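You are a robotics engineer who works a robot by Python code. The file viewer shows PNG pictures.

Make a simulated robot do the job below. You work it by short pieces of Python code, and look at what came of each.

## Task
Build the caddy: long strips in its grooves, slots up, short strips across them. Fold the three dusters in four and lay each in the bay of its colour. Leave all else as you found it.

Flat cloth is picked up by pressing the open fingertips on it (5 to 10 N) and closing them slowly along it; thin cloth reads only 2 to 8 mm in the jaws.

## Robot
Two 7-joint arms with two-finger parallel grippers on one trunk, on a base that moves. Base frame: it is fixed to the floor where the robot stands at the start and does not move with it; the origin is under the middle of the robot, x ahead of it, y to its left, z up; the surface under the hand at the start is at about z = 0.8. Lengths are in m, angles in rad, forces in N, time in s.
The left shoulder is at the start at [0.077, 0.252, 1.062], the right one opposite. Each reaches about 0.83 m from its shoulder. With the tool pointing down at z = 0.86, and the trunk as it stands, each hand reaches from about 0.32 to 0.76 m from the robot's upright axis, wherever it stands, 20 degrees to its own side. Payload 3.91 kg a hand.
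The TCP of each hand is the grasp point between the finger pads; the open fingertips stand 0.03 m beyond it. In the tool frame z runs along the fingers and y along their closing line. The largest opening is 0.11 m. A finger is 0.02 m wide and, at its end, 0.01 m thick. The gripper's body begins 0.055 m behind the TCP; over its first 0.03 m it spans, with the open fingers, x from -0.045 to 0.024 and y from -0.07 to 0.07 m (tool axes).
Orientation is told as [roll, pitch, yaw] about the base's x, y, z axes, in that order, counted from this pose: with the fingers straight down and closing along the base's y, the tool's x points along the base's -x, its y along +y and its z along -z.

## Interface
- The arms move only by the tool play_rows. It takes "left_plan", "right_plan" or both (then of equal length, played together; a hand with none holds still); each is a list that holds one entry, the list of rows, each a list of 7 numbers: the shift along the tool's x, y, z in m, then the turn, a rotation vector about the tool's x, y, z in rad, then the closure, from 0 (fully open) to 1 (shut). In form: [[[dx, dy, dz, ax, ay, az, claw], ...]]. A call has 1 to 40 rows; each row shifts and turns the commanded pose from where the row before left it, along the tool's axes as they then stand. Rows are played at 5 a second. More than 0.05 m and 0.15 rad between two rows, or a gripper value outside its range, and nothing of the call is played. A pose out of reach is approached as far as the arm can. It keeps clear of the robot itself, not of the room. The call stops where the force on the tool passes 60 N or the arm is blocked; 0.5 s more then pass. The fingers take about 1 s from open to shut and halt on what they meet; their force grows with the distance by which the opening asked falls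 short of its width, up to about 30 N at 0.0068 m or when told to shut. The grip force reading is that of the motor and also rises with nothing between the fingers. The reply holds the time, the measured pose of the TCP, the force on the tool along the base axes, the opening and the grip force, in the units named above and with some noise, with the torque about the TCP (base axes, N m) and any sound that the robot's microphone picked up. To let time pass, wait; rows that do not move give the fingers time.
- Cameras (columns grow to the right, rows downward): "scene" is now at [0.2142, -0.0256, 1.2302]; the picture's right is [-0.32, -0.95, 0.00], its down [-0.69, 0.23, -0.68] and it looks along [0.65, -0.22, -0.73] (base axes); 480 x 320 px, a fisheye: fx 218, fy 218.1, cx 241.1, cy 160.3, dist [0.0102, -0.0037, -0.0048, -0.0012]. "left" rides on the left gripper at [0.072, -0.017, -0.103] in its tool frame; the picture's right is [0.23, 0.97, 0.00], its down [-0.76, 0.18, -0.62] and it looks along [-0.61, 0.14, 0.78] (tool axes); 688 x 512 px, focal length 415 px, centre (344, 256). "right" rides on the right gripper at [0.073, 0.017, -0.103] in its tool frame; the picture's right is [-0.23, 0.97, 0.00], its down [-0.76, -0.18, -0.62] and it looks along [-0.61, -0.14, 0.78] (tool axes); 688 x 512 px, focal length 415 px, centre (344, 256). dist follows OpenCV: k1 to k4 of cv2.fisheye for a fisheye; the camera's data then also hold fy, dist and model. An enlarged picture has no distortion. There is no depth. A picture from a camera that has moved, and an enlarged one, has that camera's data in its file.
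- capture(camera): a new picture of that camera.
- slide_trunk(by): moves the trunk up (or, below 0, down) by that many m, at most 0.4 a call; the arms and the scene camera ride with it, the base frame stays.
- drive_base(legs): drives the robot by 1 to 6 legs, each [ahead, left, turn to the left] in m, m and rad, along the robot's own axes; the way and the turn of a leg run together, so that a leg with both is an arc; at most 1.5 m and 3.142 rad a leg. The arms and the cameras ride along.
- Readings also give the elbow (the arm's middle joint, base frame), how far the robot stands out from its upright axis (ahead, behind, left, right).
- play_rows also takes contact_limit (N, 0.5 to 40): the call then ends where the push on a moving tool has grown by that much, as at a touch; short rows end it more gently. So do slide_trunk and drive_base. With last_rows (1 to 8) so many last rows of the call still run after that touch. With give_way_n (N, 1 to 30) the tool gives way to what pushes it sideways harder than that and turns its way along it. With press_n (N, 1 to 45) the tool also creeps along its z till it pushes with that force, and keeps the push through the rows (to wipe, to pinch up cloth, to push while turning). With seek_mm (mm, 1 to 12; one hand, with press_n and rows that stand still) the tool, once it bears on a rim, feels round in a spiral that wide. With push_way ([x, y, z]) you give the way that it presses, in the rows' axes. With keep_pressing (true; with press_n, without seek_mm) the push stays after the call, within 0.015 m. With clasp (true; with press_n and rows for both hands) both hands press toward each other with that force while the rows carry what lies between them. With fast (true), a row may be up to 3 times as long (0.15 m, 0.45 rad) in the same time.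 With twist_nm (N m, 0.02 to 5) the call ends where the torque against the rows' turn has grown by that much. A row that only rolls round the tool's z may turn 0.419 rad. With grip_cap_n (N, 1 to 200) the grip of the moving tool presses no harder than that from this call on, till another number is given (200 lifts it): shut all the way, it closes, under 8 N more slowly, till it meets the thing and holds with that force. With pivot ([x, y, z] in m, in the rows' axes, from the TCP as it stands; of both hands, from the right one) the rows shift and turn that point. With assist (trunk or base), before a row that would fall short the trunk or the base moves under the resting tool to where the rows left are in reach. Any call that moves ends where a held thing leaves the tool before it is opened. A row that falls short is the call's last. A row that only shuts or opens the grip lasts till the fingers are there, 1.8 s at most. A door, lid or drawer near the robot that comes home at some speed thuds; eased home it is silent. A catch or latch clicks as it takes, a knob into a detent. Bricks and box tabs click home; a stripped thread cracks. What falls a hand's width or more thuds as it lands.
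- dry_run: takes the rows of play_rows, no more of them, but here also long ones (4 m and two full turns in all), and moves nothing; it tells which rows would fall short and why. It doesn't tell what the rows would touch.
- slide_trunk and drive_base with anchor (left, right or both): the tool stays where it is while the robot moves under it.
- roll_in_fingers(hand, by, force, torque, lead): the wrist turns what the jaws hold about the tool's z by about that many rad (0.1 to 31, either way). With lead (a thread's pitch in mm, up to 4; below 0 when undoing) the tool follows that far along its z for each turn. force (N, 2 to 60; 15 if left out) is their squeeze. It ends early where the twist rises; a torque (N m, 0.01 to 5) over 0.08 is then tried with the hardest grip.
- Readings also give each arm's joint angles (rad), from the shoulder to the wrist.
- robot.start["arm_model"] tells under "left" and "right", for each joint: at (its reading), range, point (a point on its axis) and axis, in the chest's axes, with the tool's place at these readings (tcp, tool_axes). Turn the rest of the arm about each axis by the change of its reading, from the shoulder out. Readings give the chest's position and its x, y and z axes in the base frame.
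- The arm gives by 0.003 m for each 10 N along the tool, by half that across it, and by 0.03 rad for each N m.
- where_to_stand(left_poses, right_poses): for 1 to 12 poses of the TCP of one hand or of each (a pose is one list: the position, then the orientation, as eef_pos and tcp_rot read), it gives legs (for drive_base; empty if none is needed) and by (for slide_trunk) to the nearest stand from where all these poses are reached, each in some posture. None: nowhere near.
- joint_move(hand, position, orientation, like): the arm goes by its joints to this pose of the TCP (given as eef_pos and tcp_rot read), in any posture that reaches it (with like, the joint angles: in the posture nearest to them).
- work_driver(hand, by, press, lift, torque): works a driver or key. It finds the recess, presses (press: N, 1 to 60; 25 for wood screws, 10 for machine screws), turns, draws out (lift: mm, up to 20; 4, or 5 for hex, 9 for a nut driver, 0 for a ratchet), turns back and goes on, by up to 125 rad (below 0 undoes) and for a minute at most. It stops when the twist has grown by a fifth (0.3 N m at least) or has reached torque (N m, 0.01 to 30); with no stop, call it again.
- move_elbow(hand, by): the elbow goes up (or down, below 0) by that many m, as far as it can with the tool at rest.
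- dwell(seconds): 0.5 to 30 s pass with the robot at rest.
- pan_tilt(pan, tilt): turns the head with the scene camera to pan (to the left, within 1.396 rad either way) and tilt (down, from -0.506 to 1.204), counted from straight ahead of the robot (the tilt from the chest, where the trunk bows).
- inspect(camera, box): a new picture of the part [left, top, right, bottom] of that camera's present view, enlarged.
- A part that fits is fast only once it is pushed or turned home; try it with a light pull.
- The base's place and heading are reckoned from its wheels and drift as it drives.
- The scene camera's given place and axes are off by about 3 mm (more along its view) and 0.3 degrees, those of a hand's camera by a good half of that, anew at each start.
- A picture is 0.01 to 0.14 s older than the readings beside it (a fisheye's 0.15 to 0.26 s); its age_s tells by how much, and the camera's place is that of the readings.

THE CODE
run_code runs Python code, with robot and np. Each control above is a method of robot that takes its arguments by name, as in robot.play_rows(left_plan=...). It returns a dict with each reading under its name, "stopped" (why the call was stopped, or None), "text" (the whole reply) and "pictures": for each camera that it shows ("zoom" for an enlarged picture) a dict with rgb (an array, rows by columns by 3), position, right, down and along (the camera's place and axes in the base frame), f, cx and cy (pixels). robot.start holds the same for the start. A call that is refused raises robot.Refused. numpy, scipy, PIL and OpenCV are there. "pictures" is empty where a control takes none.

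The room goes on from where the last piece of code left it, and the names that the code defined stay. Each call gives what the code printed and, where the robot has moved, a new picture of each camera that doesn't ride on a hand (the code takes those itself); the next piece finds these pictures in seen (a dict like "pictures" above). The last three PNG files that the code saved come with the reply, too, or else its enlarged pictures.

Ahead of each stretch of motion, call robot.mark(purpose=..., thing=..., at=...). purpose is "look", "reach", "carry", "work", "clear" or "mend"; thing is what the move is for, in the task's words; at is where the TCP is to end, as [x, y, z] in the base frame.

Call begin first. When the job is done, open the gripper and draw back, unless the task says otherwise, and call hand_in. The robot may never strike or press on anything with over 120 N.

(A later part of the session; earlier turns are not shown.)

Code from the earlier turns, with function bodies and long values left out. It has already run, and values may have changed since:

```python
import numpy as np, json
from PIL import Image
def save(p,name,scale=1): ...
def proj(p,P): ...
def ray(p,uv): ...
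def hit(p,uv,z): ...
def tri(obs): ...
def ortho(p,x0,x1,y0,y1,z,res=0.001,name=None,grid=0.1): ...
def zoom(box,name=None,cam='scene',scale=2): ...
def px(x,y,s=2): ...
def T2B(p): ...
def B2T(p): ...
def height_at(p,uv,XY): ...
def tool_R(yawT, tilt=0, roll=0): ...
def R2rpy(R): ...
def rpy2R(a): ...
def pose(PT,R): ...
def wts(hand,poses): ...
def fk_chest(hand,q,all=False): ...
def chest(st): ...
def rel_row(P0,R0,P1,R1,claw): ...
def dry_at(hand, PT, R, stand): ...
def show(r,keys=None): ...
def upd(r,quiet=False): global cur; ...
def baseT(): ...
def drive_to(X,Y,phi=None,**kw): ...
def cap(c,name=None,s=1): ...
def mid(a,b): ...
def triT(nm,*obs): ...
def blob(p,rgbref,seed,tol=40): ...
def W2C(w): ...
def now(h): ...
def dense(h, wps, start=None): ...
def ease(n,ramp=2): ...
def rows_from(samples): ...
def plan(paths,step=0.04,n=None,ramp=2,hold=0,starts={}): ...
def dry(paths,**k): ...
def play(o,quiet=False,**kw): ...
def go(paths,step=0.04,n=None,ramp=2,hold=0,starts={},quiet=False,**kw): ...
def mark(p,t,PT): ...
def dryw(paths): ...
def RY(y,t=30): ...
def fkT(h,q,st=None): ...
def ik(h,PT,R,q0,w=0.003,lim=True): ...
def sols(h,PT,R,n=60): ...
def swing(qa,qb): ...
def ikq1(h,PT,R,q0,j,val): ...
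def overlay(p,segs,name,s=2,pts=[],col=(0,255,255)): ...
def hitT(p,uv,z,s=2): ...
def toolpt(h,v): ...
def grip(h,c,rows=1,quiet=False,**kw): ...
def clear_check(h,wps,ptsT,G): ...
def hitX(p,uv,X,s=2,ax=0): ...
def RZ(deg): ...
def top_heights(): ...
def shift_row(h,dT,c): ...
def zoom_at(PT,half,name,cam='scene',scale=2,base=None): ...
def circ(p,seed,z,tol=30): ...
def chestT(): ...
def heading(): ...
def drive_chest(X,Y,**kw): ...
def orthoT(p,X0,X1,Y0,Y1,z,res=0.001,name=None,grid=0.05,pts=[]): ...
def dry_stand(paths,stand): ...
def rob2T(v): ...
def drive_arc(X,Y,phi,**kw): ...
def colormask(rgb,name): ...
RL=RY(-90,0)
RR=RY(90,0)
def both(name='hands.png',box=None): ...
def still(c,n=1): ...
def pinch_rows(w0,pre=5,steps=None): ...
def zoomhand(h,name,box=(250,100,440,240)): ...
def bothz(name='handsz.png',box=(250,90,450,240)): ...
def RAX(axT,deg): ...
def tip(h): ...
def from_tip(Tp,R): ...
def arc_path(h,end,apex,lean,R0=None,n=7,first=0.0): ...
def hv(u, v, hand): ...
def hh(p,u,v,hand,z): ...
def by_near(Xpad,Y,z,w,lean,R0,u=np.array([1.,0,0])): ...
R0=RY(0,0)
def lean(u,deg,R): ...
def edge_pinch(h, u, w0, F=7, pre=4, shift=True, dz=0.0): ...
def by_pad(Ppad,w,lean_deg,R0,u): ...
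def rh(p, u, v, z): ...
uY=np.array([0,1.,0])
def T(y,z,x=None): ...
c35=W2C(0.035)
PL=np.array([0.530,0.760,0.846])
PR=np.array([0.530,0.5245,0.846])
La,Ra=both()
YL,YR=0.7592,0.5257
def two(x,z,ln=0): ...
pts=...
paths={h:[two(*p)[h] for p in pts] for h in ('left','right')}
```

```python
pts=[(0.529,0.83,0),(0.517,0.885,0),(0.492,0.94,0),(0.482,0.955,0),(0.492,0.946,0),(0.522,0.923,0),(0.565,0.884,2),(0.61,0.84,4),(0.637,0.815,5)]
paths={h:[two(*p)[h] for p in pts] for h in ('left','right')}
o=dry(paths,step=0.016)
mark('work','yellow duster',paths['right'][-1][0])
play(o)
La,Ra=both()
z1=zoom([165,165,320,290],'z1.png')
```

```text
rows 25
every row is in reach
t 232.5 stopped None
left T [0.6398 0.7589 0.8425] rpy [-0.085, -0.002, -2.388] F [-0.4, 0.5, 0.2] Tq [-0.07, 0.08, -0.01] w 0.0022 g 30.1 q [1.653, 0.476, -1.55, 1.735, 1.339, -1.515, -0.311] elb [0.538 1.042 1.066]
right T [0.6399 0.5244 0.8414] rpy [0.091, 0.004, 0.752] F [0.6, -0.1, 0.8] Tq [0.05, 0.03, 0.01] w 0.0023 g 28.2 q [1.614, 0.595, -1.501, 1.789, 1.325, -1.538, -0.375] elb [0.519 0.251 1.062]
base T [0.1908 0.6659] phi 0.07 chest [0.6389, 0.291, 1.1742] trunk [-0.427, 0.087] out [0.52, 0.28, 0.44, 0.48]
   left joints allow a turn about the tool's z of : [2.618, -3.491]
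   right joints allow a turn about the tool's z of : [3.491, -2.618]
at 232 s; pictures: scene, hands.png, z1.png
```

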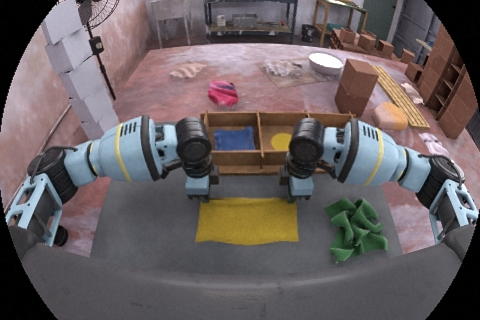

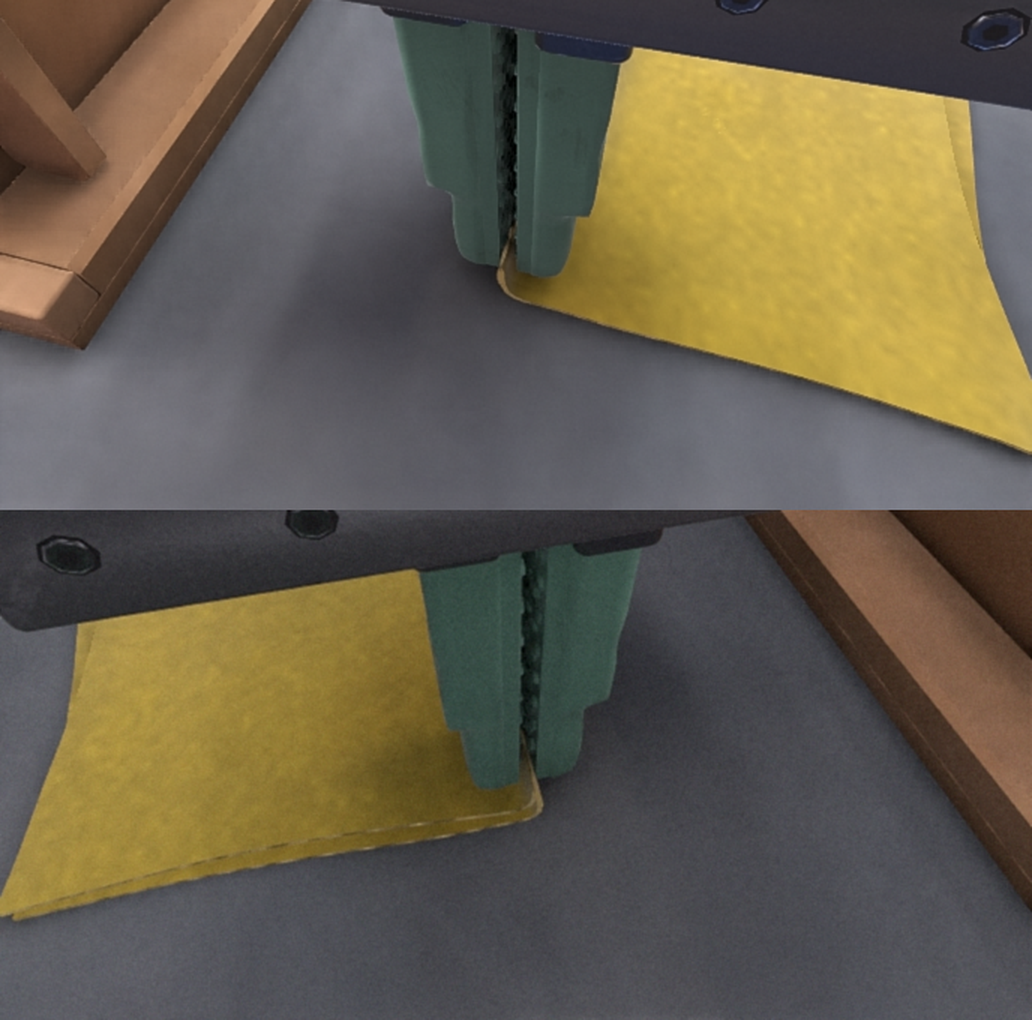

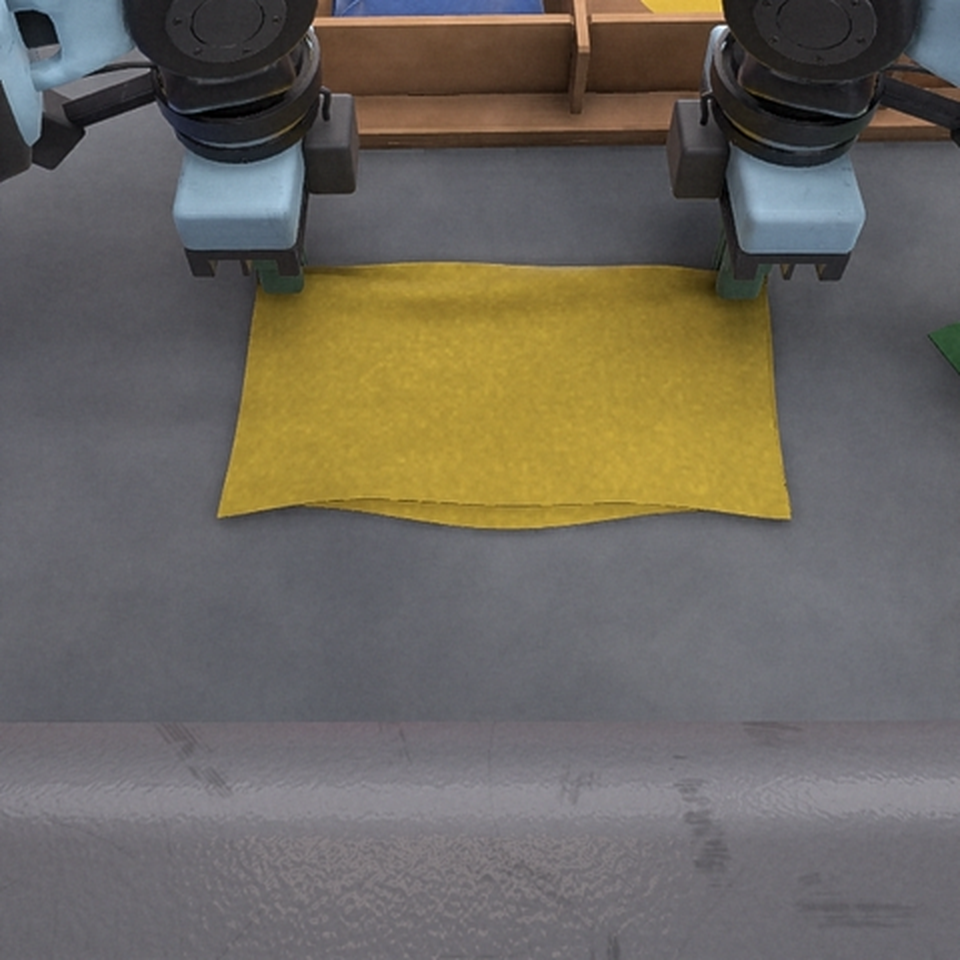

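```python
c3=W2C(0.03); c4=W2C(0.036)
mark('clear','yellow duster',[0.655,0.5245,0.88])
rows={h:[shift_row(h,[0.006,0,0.003],W2C(0.016)),shift_row(h,[0.009,0,0.003],c3),shift_row(h,[0.005,0,0.006],c3)] for h in ('left','right')}
play(rows,quiet=True)
Pl,_=now('left'); Pr,_=now('right')
PRp=np.array([0.583,0.525,0.885])
mark('reach','yellow duster',PRp)
paths={'left':[(Pl+[-0.003,0,0.03],RL,c3),([0.62,0.83,0.93],RL,c35),([0.56,0.96,0.96],RL,c35)],
       'right':[(Pr+[-0.003,0,0.03],RR,c3),([0.62,0.522,0.90],RY(50,0),c4),(PRp,R0,c4)]}
o=dry(paths,step=0.035); play(o)
pr=cap('right'); Image.fromarray(pr['rgb'][:340][::-1,::-1]).resize((1376,680),Image.LANCZOS).save('r.png')
z1=zoom([165,165,320,290],'z1.png')
```

```text
rows 16
every row is in reach
t 237.3 stopped None
left T [0.5607 0.9595 0.9602] rpy [-0.002, 0.002, -2.382] F [-0.2, 0.4, -0.1] Tq [-0.05, -0.04, -0.01] w 0.0329 g 0.0 q [1.772, 1.201, -1.386, 2.293, 1.504, -1.613, -0.485] elb [0.39  1.216 1.14 ]
right T [0.5836 0.5254 0.8846] rpy [0.002, 0.0, -0.815] F [-0.1, -0.3, 0.0] Tq [0.04, 0.0, 0.01] w 0.0363 g 0.1 q [1.553, 0.674, -1.381, 2.112, 1.241, -1.665, 1.391] elb [0.501 0.228 1.055]
base T [0.1908 0.6659] phi 0.07 chest [0.6391, 0.2909, 1.1745] trunk [-0.427, 0.087] out [0.44, 0.28, 0.62, 0.5]
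   left joints allow a turn about the tool's z of : [2.443, -3.491]
   right joints allow a turn about the tool's z of : [1.745, -4.363]
at 237 s; pictures: scene, r.png, z1.png
```

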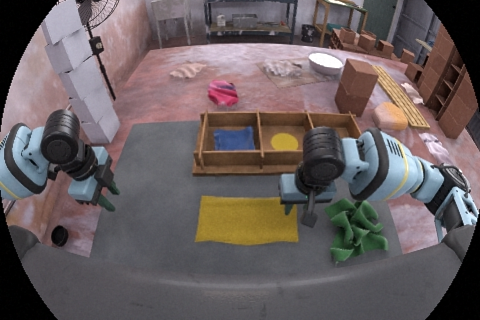

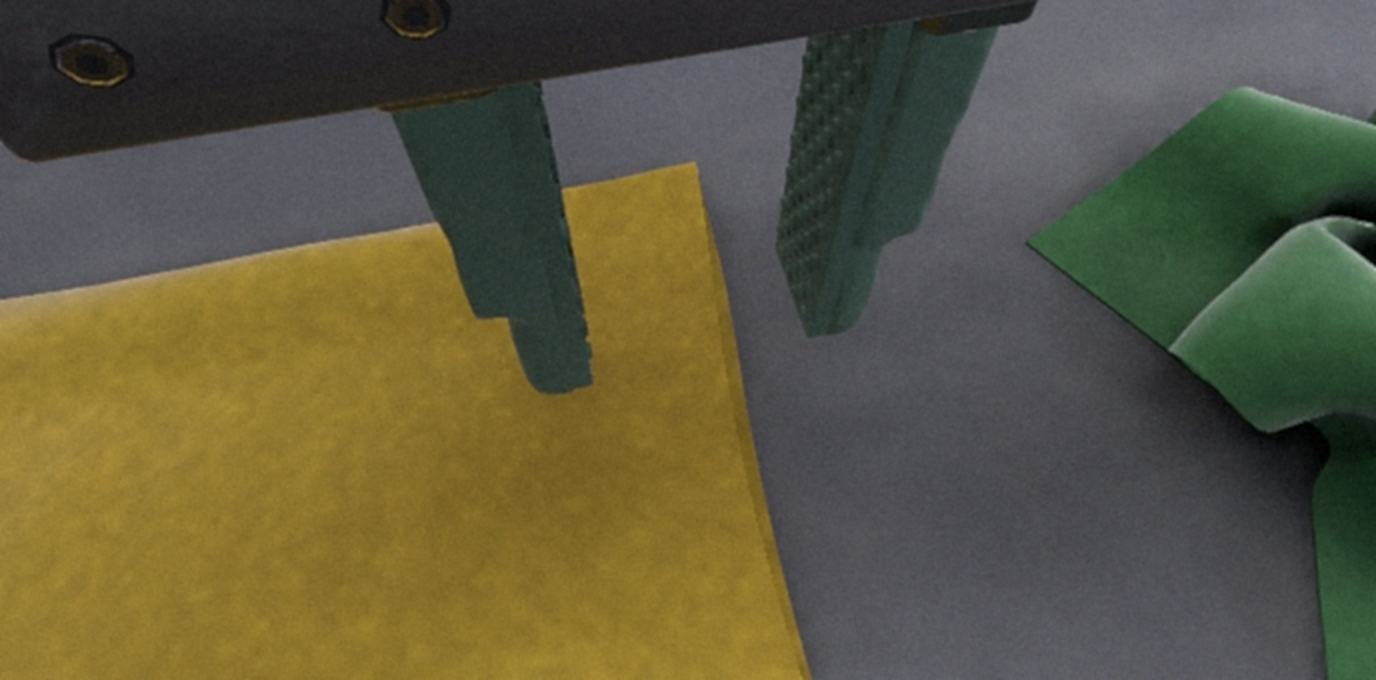

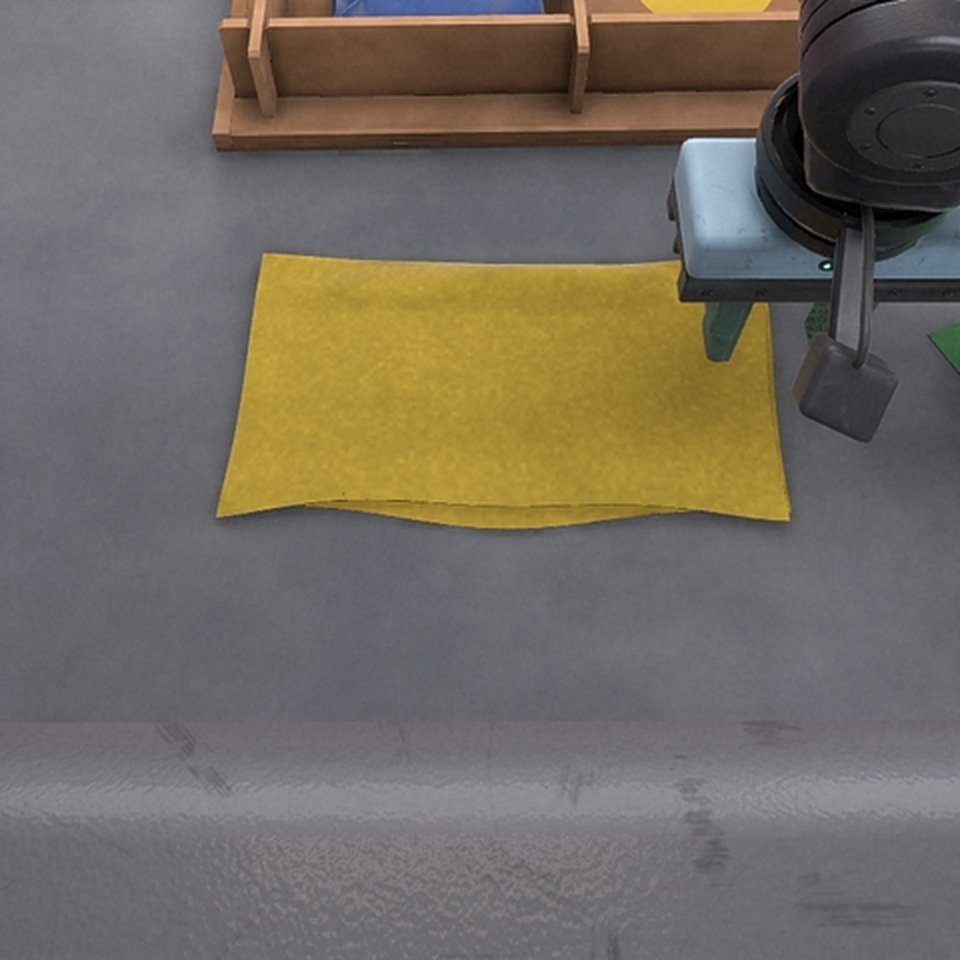

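```python
for nm,(u,v) in [('far corner',(696,163)),('edge',(738,360)),('edge',(762,490)),('edge',(810,676)),('spine',(0,300))]:
    print(nm,rh(pr,u,v,0.810).round(4))
for nm,(u,v) in [('far-left',(263,253)),('near-left',(217,517)),('near-right',(790,520)),('mid-left',(241,385)),('mid-right',(774,385)),('near mid',(500,515)),('far mid',(500,264))]:
    print('S',nm,hitT(z1,(u,v),0.810).round(4))
```

```text
far corner [0.6488 0.5088 0.81  ]
edge [0.5897 0.513  0.81  ]
edge [0.5602 0.5159 0.81  ]
edge [0.5261 0.5168 0.81  ]
spine [0.646  0.6838 0.81  ]
S far-left [0.6573 0.7735 0.81  ]
S near-left [0.523  0.7788 0.81  ]
S near-right [0.5218 0.5209 0.81  ]
S mid-left [0.5851 0.7759 0.81  ]
S mid-right [0.5852 0.5175 0.81  ]
S near mid [0.5239 0.6513 0.81  ]
S far mid [0.6509 0.6493 0.81  ]
at 237 s; pictures: none, as the robot has not moved
```

```python
Pp,Rp,cp=by_pad([0.583,0.511,0.8125],0.034,-2.5,R0,uY)
mark('reach','yellow duster',Pp)
go({'right':[(Pp+[0,0,0.015],Rp,cp),(Pp,Rp,cp)]},step=0.015,quiet=True)
play({'right':edge_pinch('right',uY,0.034,dz=-0.002)+still(1.0,1)},press_n=7)
pr=cap('right'); Image.fromarray(pr['rgb'][:340][::-1,::-1]).resize((1376,680),Image.LANCZOS).save('r.png')
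Xs=0.583
def T(y,z,x=None,R=None): return ([Xs if x is None else x,y,z+0.03],R0 if R is None else R,1.0)
path=[T(0.543,0.84,R=Rp),T(0.545,0.92),T(0.535,1.0),T(0.515,1.055),T(0.513,1.064),T(0.53,1.05),T(0.56,1.031),T(0.60,1.003),T(0.65,0.962),T(0.69,0.92)]
o=dry({'right':path},step=0.018)
```

```text
t 240.9 stopped None
left T [0.5605 0.9591 0.9604] rpy [-0.002, 0.002, -2.382] F [0.0, 0.4, 0.2] Tq [-0.06, 0.0, -0.01] w 0.0329 g 0.1 q [1.772, 1.201, -1.386, 2.293, 1.504, -1.613, -0.485] elb [0.391 1.217 1.14 ]
right T [0.5832 0.5394 0.8387] rpy [0.037, -0.005, -0.813] F [-3.1, -3.3, 5.7] Tq [-0.01, 0.03, 0.01] w 0.0082 g 3.8 q [1.464, 0.642, -1.415, 2.053, 1.129, -1.576, 1.368] elb [0.495 0.237 1.028]
base T [0.1908 0.6659] phi 0.07 chest [0.6386, 0.2909, 1.1745] trunk [-0.427, 0.087] out [0.44, 0.28, 0.62, 0.49]
   left_mean force : [-0.03, 0.5, 0.16]
   right_mean force : [-3.15, -3.36, 6.0]
   right joints allow a turn about the tool's z of : [1.92, -4.538]
rows 29
every row is in reach
at 241 s; pictures: scene, r.png
```

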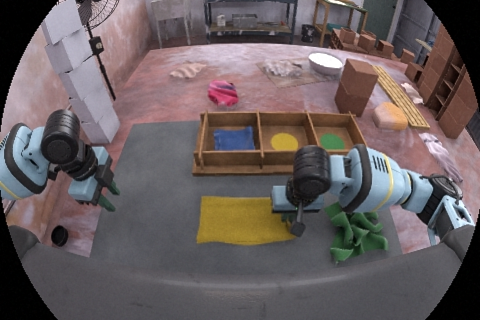

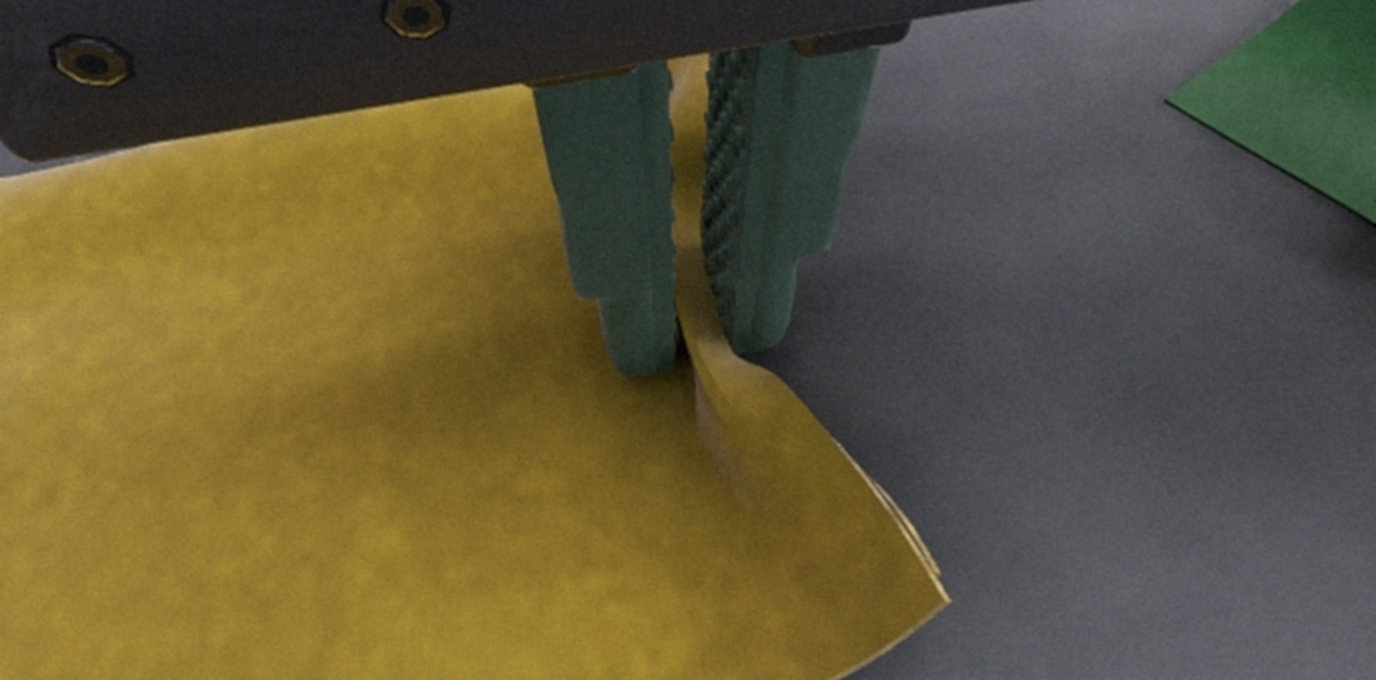

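```python
mark('work','yellow duster',path[-1][0])
play(o)
pr=cap('right'); Image.fromarray(pr['rgb'][:340][::-1,::-1]).resize((1376,680),Image.LANCZOS).save('r.png')
z1=zoom([165,150,320,275],'z1.png')
```

```text
t 247.2 stopped None
left T [0.5607 0.9593 0.9603] rpy [-0.002, 0.002, -2.382] F [0.2, 0.5, 0.1] Tq [-0.06, 0.02, 0.0] w 0.0329 g 0.2 q [1.766, 1.199, -1.389, 2.29, 1.501, -1.609, -0.485] elb [0.39  1.216 1.141]
right T [0.5836 0.6914 0.9482] rpy [0.005, 0.002, -0.813] F [-0.2, -0.5, 0.0] Tq [0.08, -0.05, 0.02] w 0.0045 g 28.3 q [1.892, 0.182, -1.567, 1.826, 1.482, -1.576, 1.642] elb [0.576 0.382 1.138]
base T [0.1908 0.6659] phi 0.07 chest [0.6388, 0.2915, 1.1758] trunk [-0.427, 0.087] out [0.46, 0.28, 0.62, 0.33]
   right joints allow a turn about the tool's z of : [1.396, -4.538]
at 247 s; pictures: scene, r.png, z1.png
```

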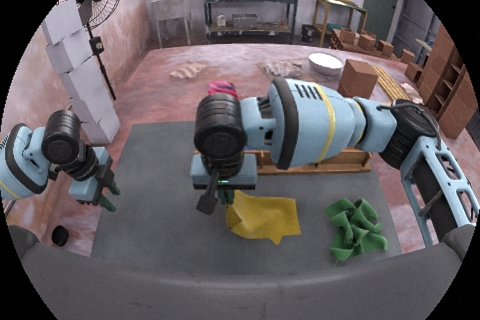

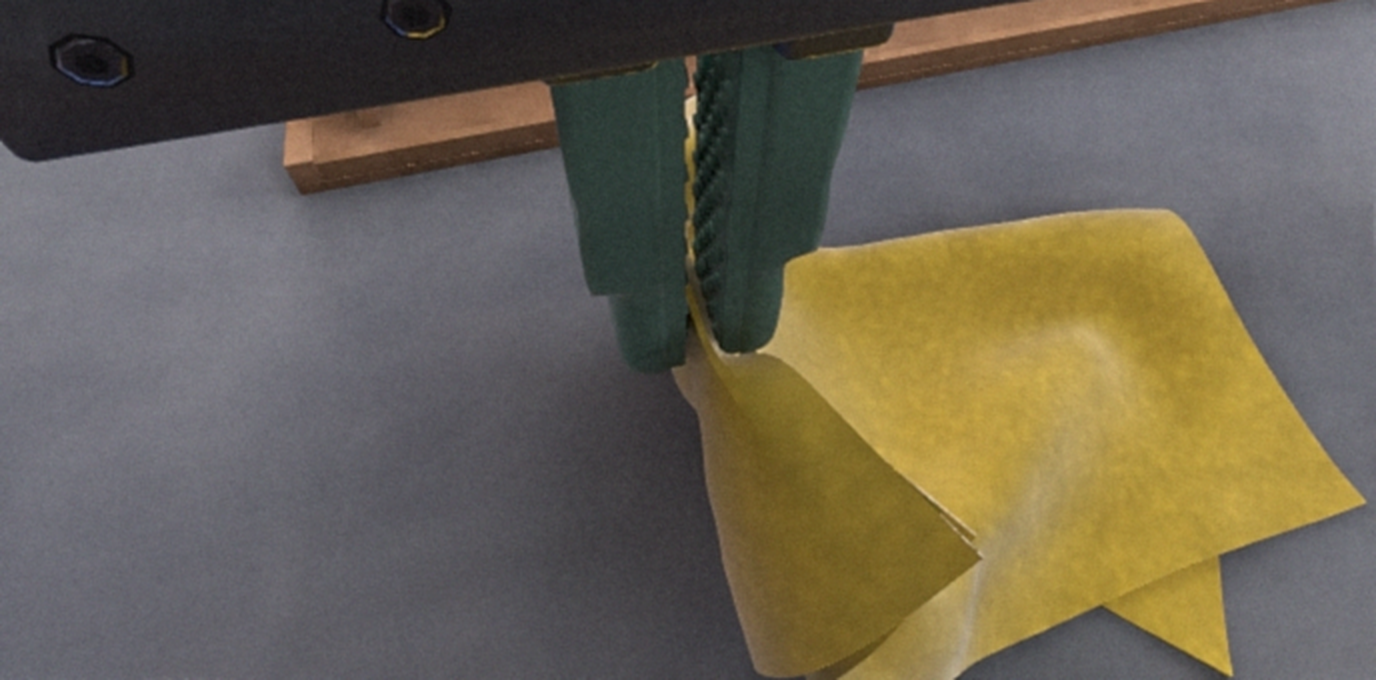

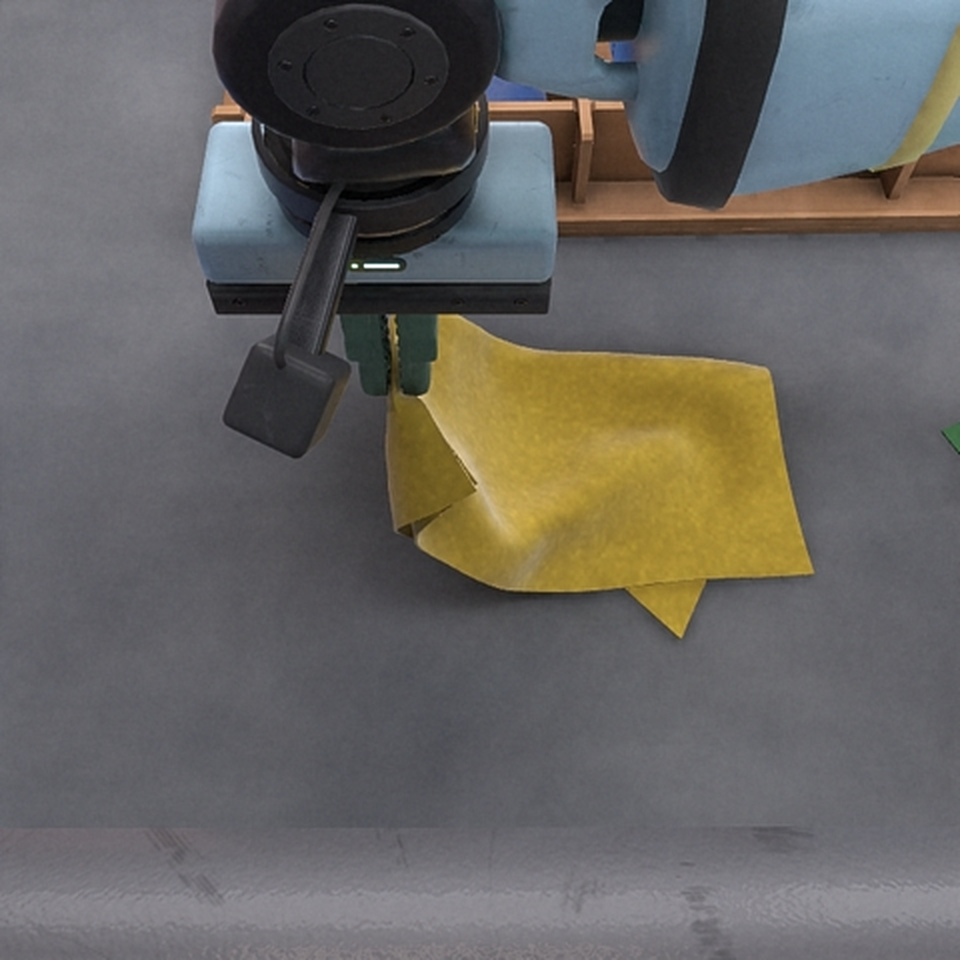

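```python
z2=zoom([220,180,305,255],'z2.png')
for nm,(u,v) in [('far end',(772,370)),('near end',(813,573)),('tip',(682,638)),('e1',(626,587)),('e2',(707,579)),('far',(540,350)),('near',(510,590))]:
    print('S',nm,hitT(z1,(u,v),0.810).round(4))
pl=cap('left'); Image.fromarray(pl['rgb'][::-1,::-1]).resize((1032,768),Image.LANCZOS).save('l.png')
```

```text
S far end [0.6442 0.5133 0.81  ]
S near end [0.5429 0.5111 0.81  ]
S tip [0.5149 0.5729 0.81  ]
S e1 [0.5367 0.5954 0.81  ]
S e2 [0.5402 0.5589 0.81  ]
S far [0.6555 0.6294 0.81  ]
S near [0.5353 0.6471 0.81  ]
at 247 s; pictures: z2.png, l.png
```

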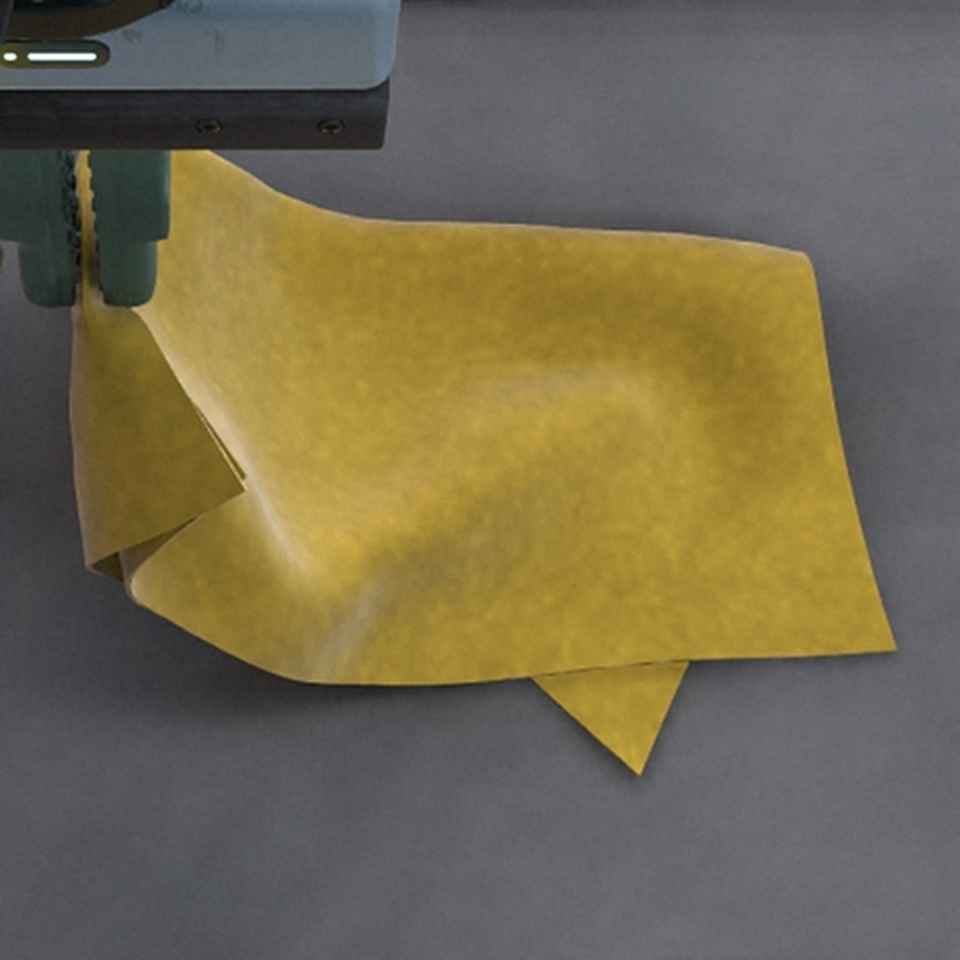

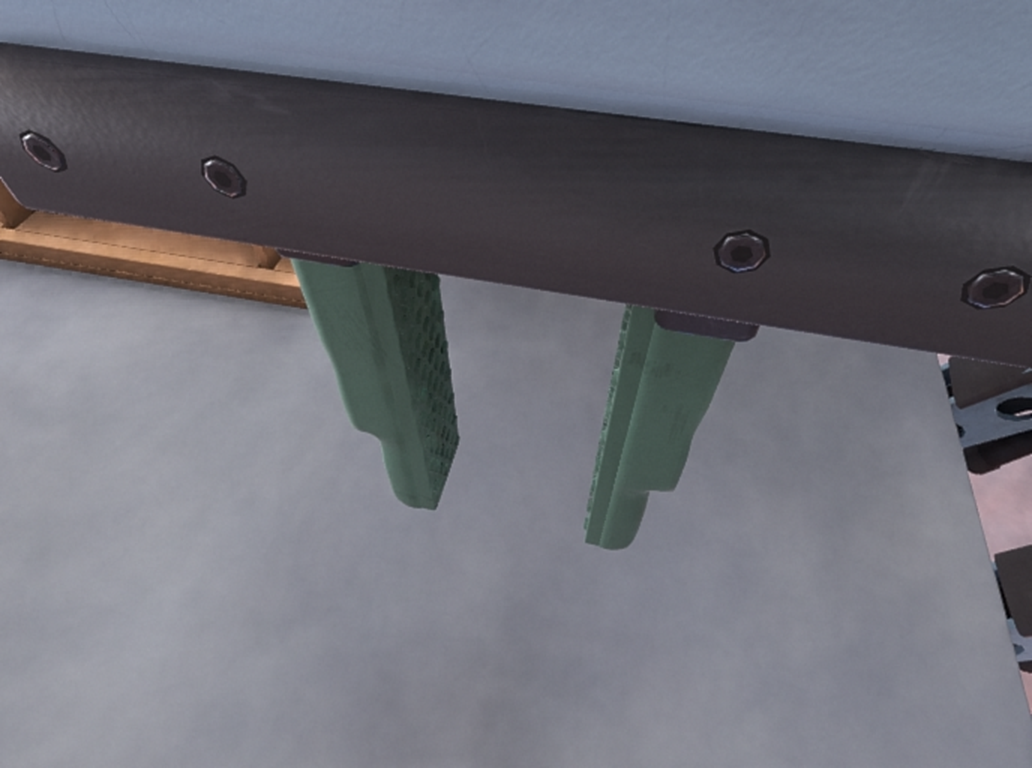

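```python
path=[T(0.66,0.965),T(0.60,1.02),T(0.54,1.06),T(0.505,1.072)]
o=dry({'right':path},step=0.022)
mark('mend','yellow duster',path[-1][0])
play(o)
pr=cap('right'); Image.fromarray(pr['rgb'][:340][::-1,::-1]).resize((1376,680),Image.LANCZOS).save('r.png')
ps=cap('scene')
z1=zoom_at([0.583,0.51,0.92],65,'z1.png',base=ps)
```

```text
rows 12
every row is in reach
t 250.7 stopped None
left T [0.5607 0.9593 0.9602] rpy [-0.002, 0.002, -2.382] F [0.0, 0.2, 0.3] Tq [-0.03, -0.01, -0.01] w 0.0329 g 0.0 q [1.77, 1.201, -1.386, 2.292, 1.503, -1.613, -0.485] elb [0.39  1.216 1.14 ]
right T [0.5822 0.5056 1.1014] rpy [0.002, 0.0, -0.814] F [-0.1, -0.2, -0.4] Tq [0.04, -0.04, 0.01] w 0.0045 g 28.6 q [2.175, 0.726, -1.377, 2.101, 1.857, -1.768, 1.417] elb [0.508 0.214 1.223]
base T [0.1908 0.6659] phi 0.07 chest [0.639, 0.291, 1.1748] trunk [-0.427, 0.087] out [0.44, 0.28, 0.62, 0.52]
   right joints allow a turn about the tool's z of : [1.571, -4.363]
at 252 s; pictures: scene, r.png, z1.png
```

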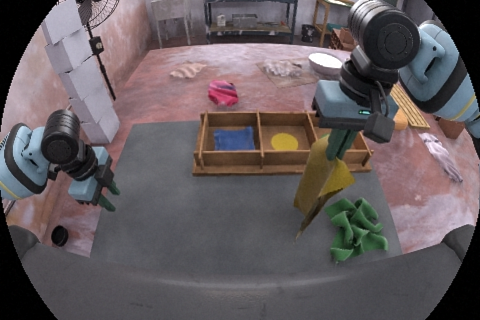

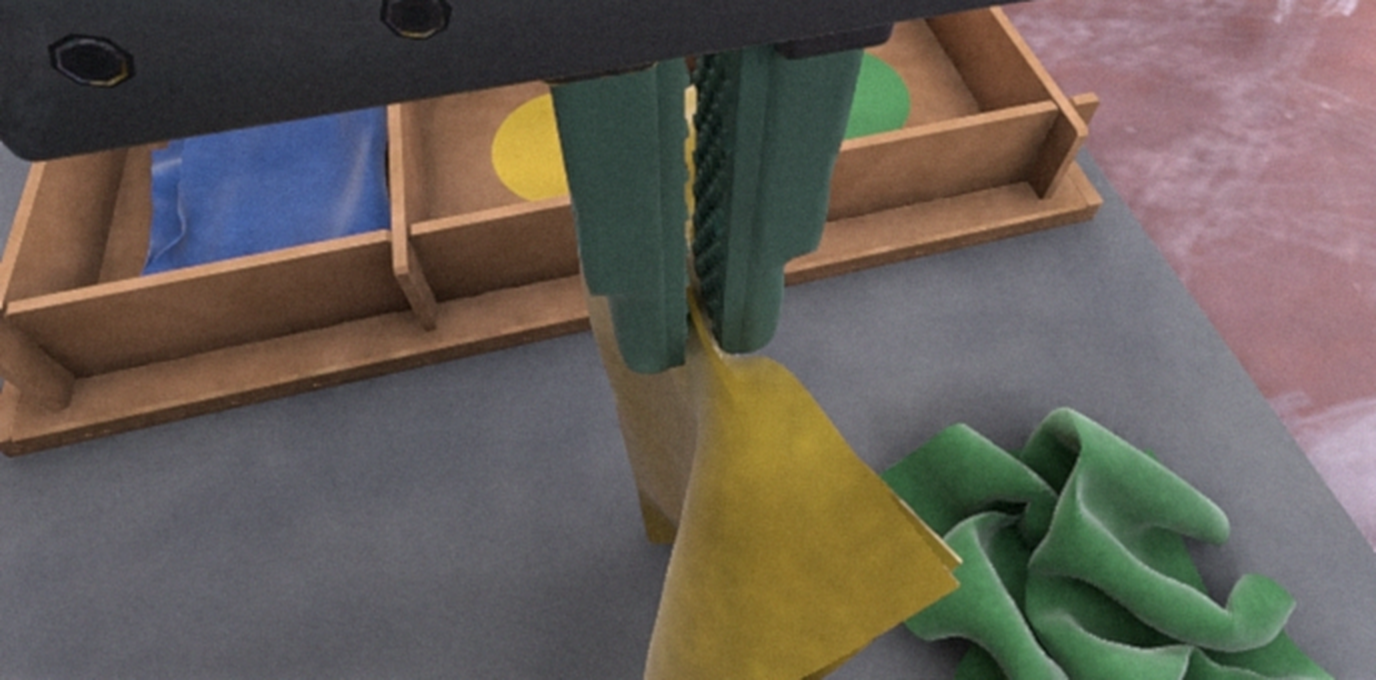

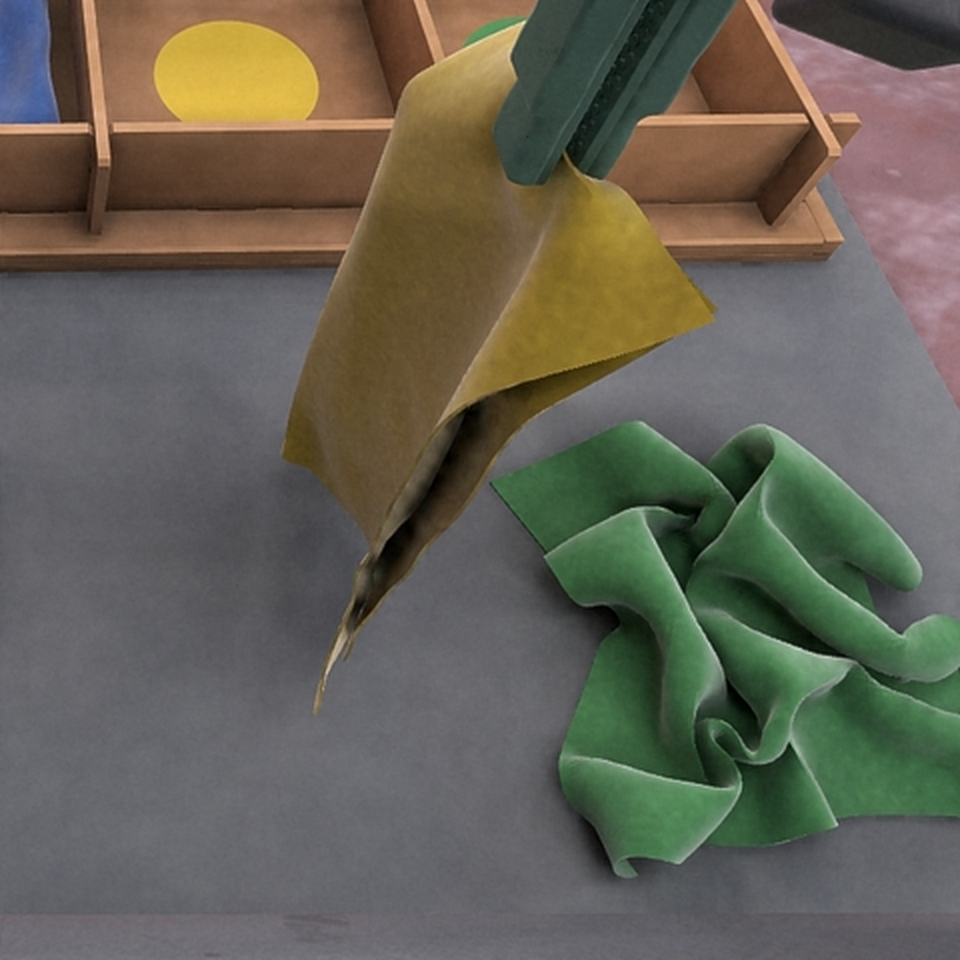

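```python
tp=tip('right'); print(tp)
def on_sphere(p,uv,C,Rr,s=2):
    out=[]
    for z in np.arange(0.80,1.05,0.001):
        Q=hitT(p,uv,z,s); out.append((abs(np.linalg.norm(Q-C)-Rr),z,Q))
    return min([o for o in out if o[1]<C[2]-0.1],key=lambda o:o[0])[2].round(3)
for nm,uv in [('far',(282,458)),('n1',(316,714)),('n2',(345,660))]:
    print(nm,on_sphere(z1,uv,tp,0.24))
for z in (0.83,0.84,0.85): print(z,rh(pr,650,540,z).round(3),hitT(z1,(282,458),z).round(3))
z2=zoom_at([0.56,0.53,0.86],26,'z2.png',base=ps)
Image.fromarray(pr['rgb'][::-1,::-1]).resize((1032,768),Image.LANCZOS).save('r.png')
```

```text
[0.5822 0.5056 1.0714]
far [0.611 0.534 0.835]
n1 [0.502 0.54  0.848]
n2 [0.524 0.523 0.839]
0.83 [0.606 0.518 0.83 ] [0.613 0.532 0.83 ]
0.84 [0.603 0.518 0.84 ] [0.609 0.535 0.84 ]
0.85 [0.601 0.518 0.85 ] [0.604 0.538 0.85 ]
at 254 s; pictures: z2.png, r.png
```

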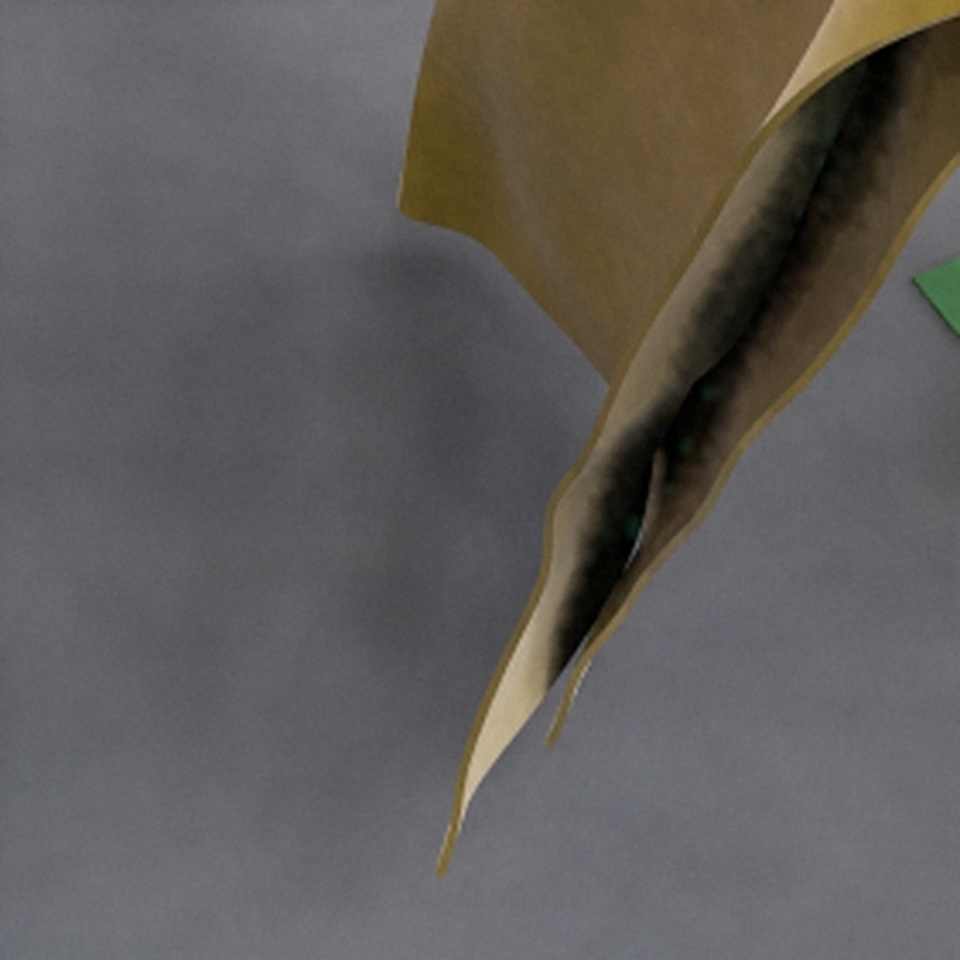

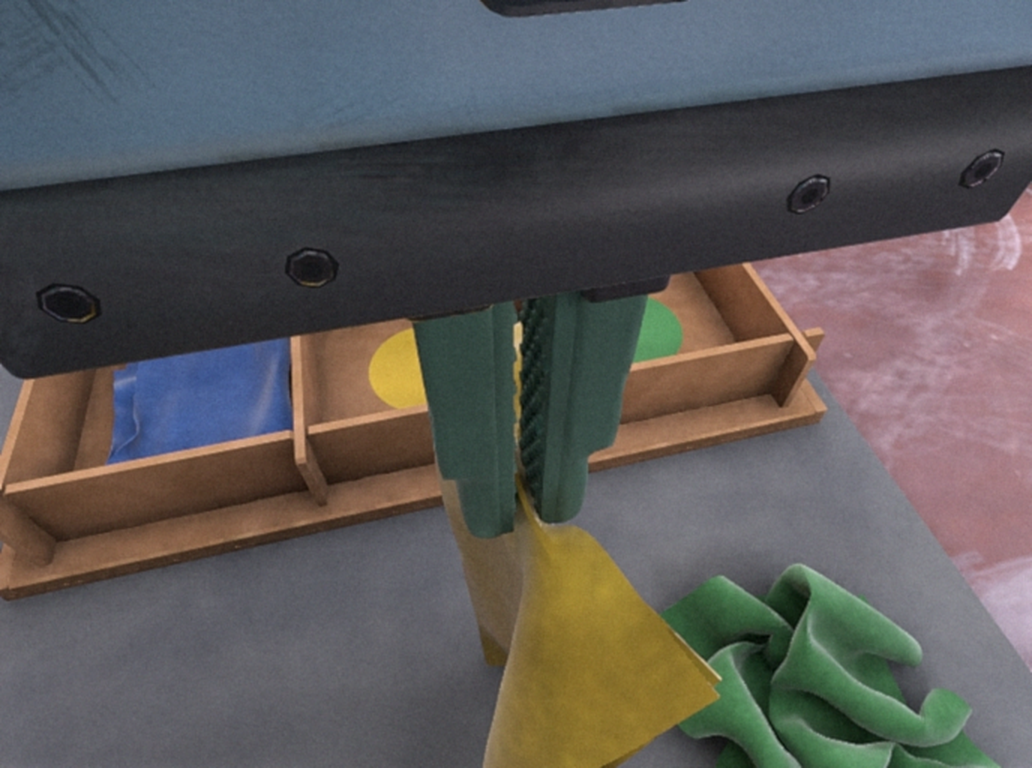

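```python
path=[T(0.508,1.046),T(0.55,1.036),T(0.60,1.027),T(0.65,1.011)]
o=dry({'right':path},step=0.018)
mark('work','yellow duster',T(0.775,0.92)[0])
play(o)
pr=cap('right'); Image.fromarray(pr['rgb'][:340][::-1,::-1]).resize((1376,680),Image.LANCZOS).save('r.png')
z2=zoom([215,170,310,260],'z2.png')
```

```text
rows 12
every row is in reach
t 257.2 stopped None
left T [0.5607 0.9593 0.9602] rpy [-0.002, 0.002, -2.382] F [0.2, 0.5, 0.2] Tq [-0.07, 0.02, -0.01] w 0.0329 g 0.2 q [1.772, 1.201, -1.384, 2.293, 1.504, -1.614, -0.485] elb [0.391 1.217 1.14 ]
right T [0.5836 0.6497 1.0413] rpy [0.002, 0.0, -0.814] F [-0.1, -0.1, -0.1] Tq [0.03, -0.03, 0.02] w 0.0045 g 28.1 q [2.094, 0.302, -1.485, 1.915, 1.709, -1.646, 1.623] elb [0.57  0.342 1.204]
base T [0.1908 0.6659] phi 0.07 chest [0.639, 0.2909, 1.174] trunk [-0.427, 0.087] out [0.46, 0.28, 0.62, 0.38]
   right joints allow a turn about the tool's z of : [1.396, -4.538]
at 257 s; pictures: scene, r.png, z2.png
```

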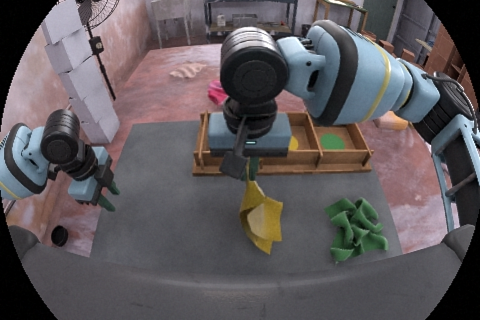

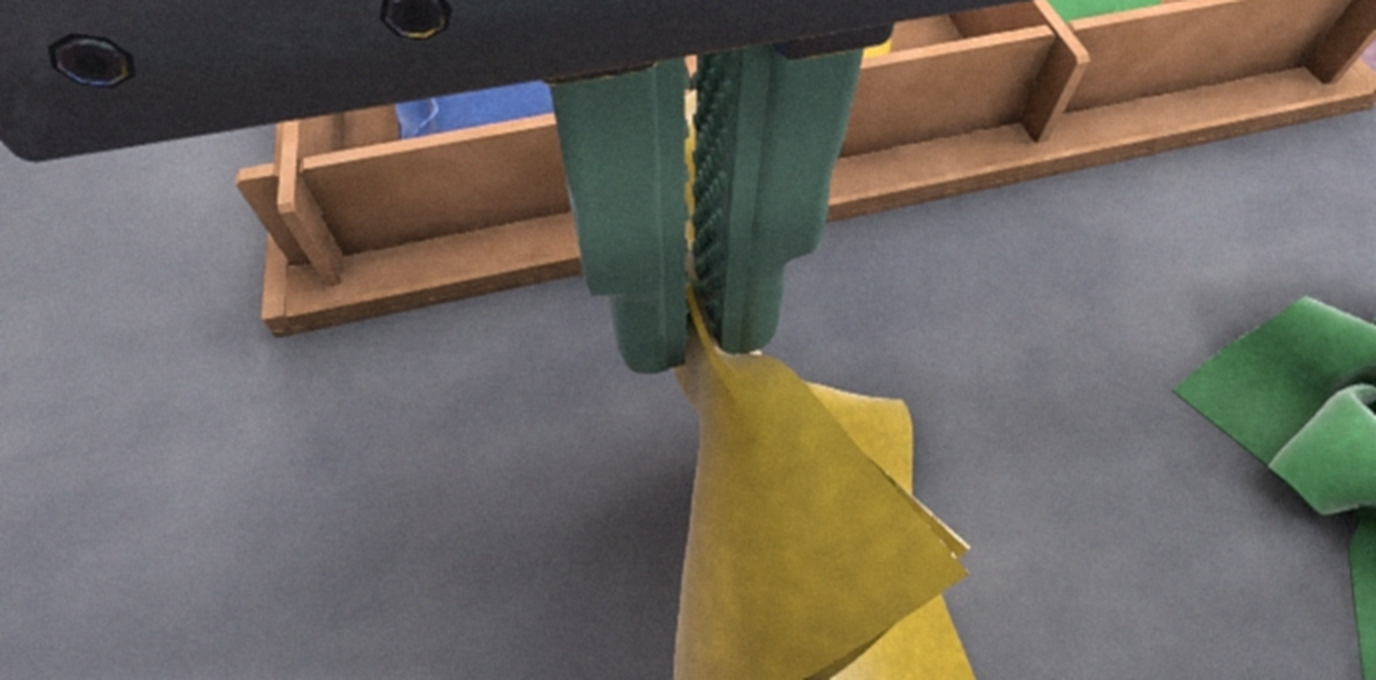

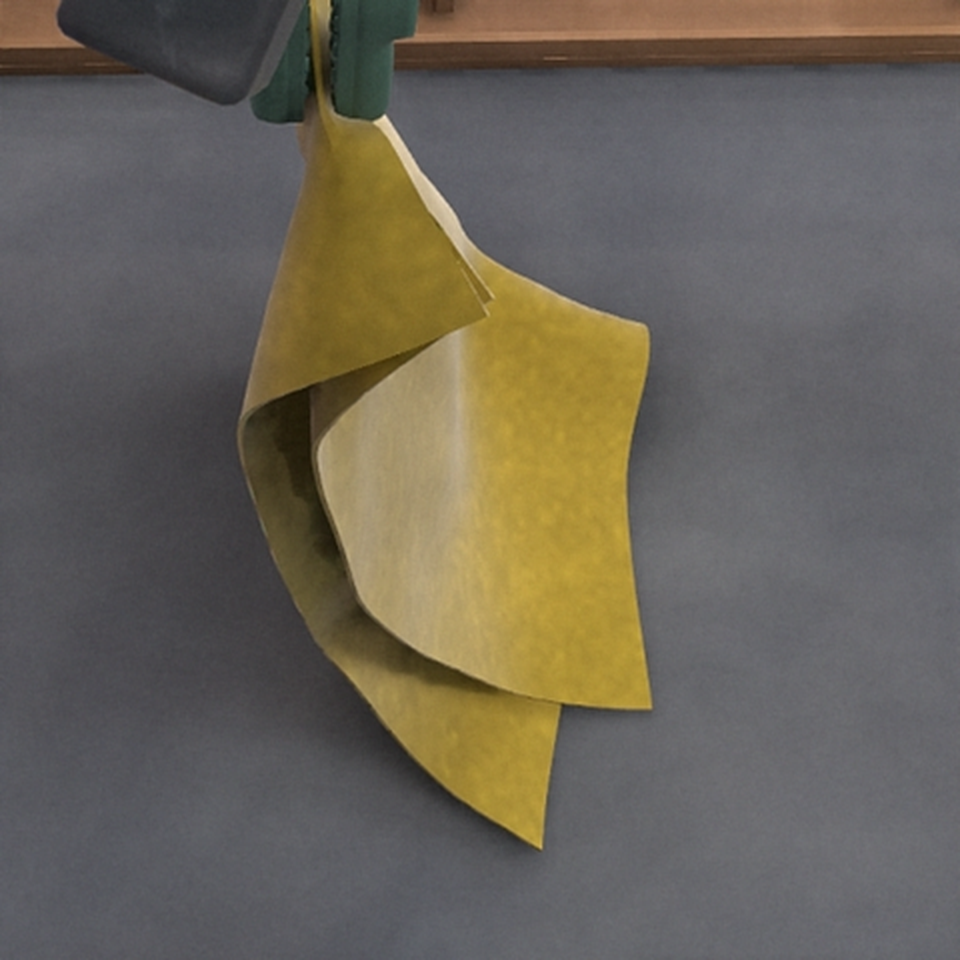

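```python
for nm,(u,v),z in [('crease',(648,325),0.815),('top',(651,709),0.812),('under',(542,850),0.809),('cross',(561,705),0.809)]:
    print('S',nm,hitT(z2,(u,v),z).round(4))
print(rh(pr,905,400,0.815).round(4))
```

```text
S crease [0.6328 0.5524 0.815 ]
S top [0.526 0.564 0.812]
S under [0.4931 0.5945 0.809 ]
S cross [0.528  0.5865 0.809 ]
[0.6251 0.5484 0.815 ]
at 257 s; pictures: none, as the robot has not moved
```

```python
path=[T(0.71,0.99),T(0.76,0.96),T(0.795,0.922)]
o=dry({'right':path},step=0.018)
play(o)
pr=cap('right'); Image.fromarray(pr['rgb'][:340][::-1,::-1]).resize((1376,680),Image.LANCZOS).save('r.png')
z2=zoom([180,170,285,260],'z2.png')
```

```text
rows 11
every row is in reach
t 260.1 stopped None
left T [0.5607 0.9593 0.9603] rpy [-0.002, 0.002, -2.382] F [-0.1, 0.3, 0.3] Tq [-0.03, -0.01, -0.01] w 0.0329 g 0.0 q [1.77, 1.201, -1.386, 2.292, 1.503, -1.613, -0.485] elb [0.391 1.217 1.14 ]
right T [0.5827 0.7946 0.9518] rpy [0.0, 0.0, -0.814] F [-0.4, -0.3, 0.0] Tq [0.06, -0.07, 0.02] w 0.0045 g 28.2 q [1.958, -0.133, -1.618, 1.497, 1.546, -1.525, 1.63] elb [0.571 0.487 1.156]
base T [0.1908 0.6659] phi 0.07 chest [0.6392, 0.291, 1.1749] trunk [-0.427, 0.087] out [0.45, 0.28, 0.62, 0.31]
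   right joints allow a turn about the tool's z of : [1.396, -4.538]
at 260 s; pictures: scene, r.png, z2.png
```

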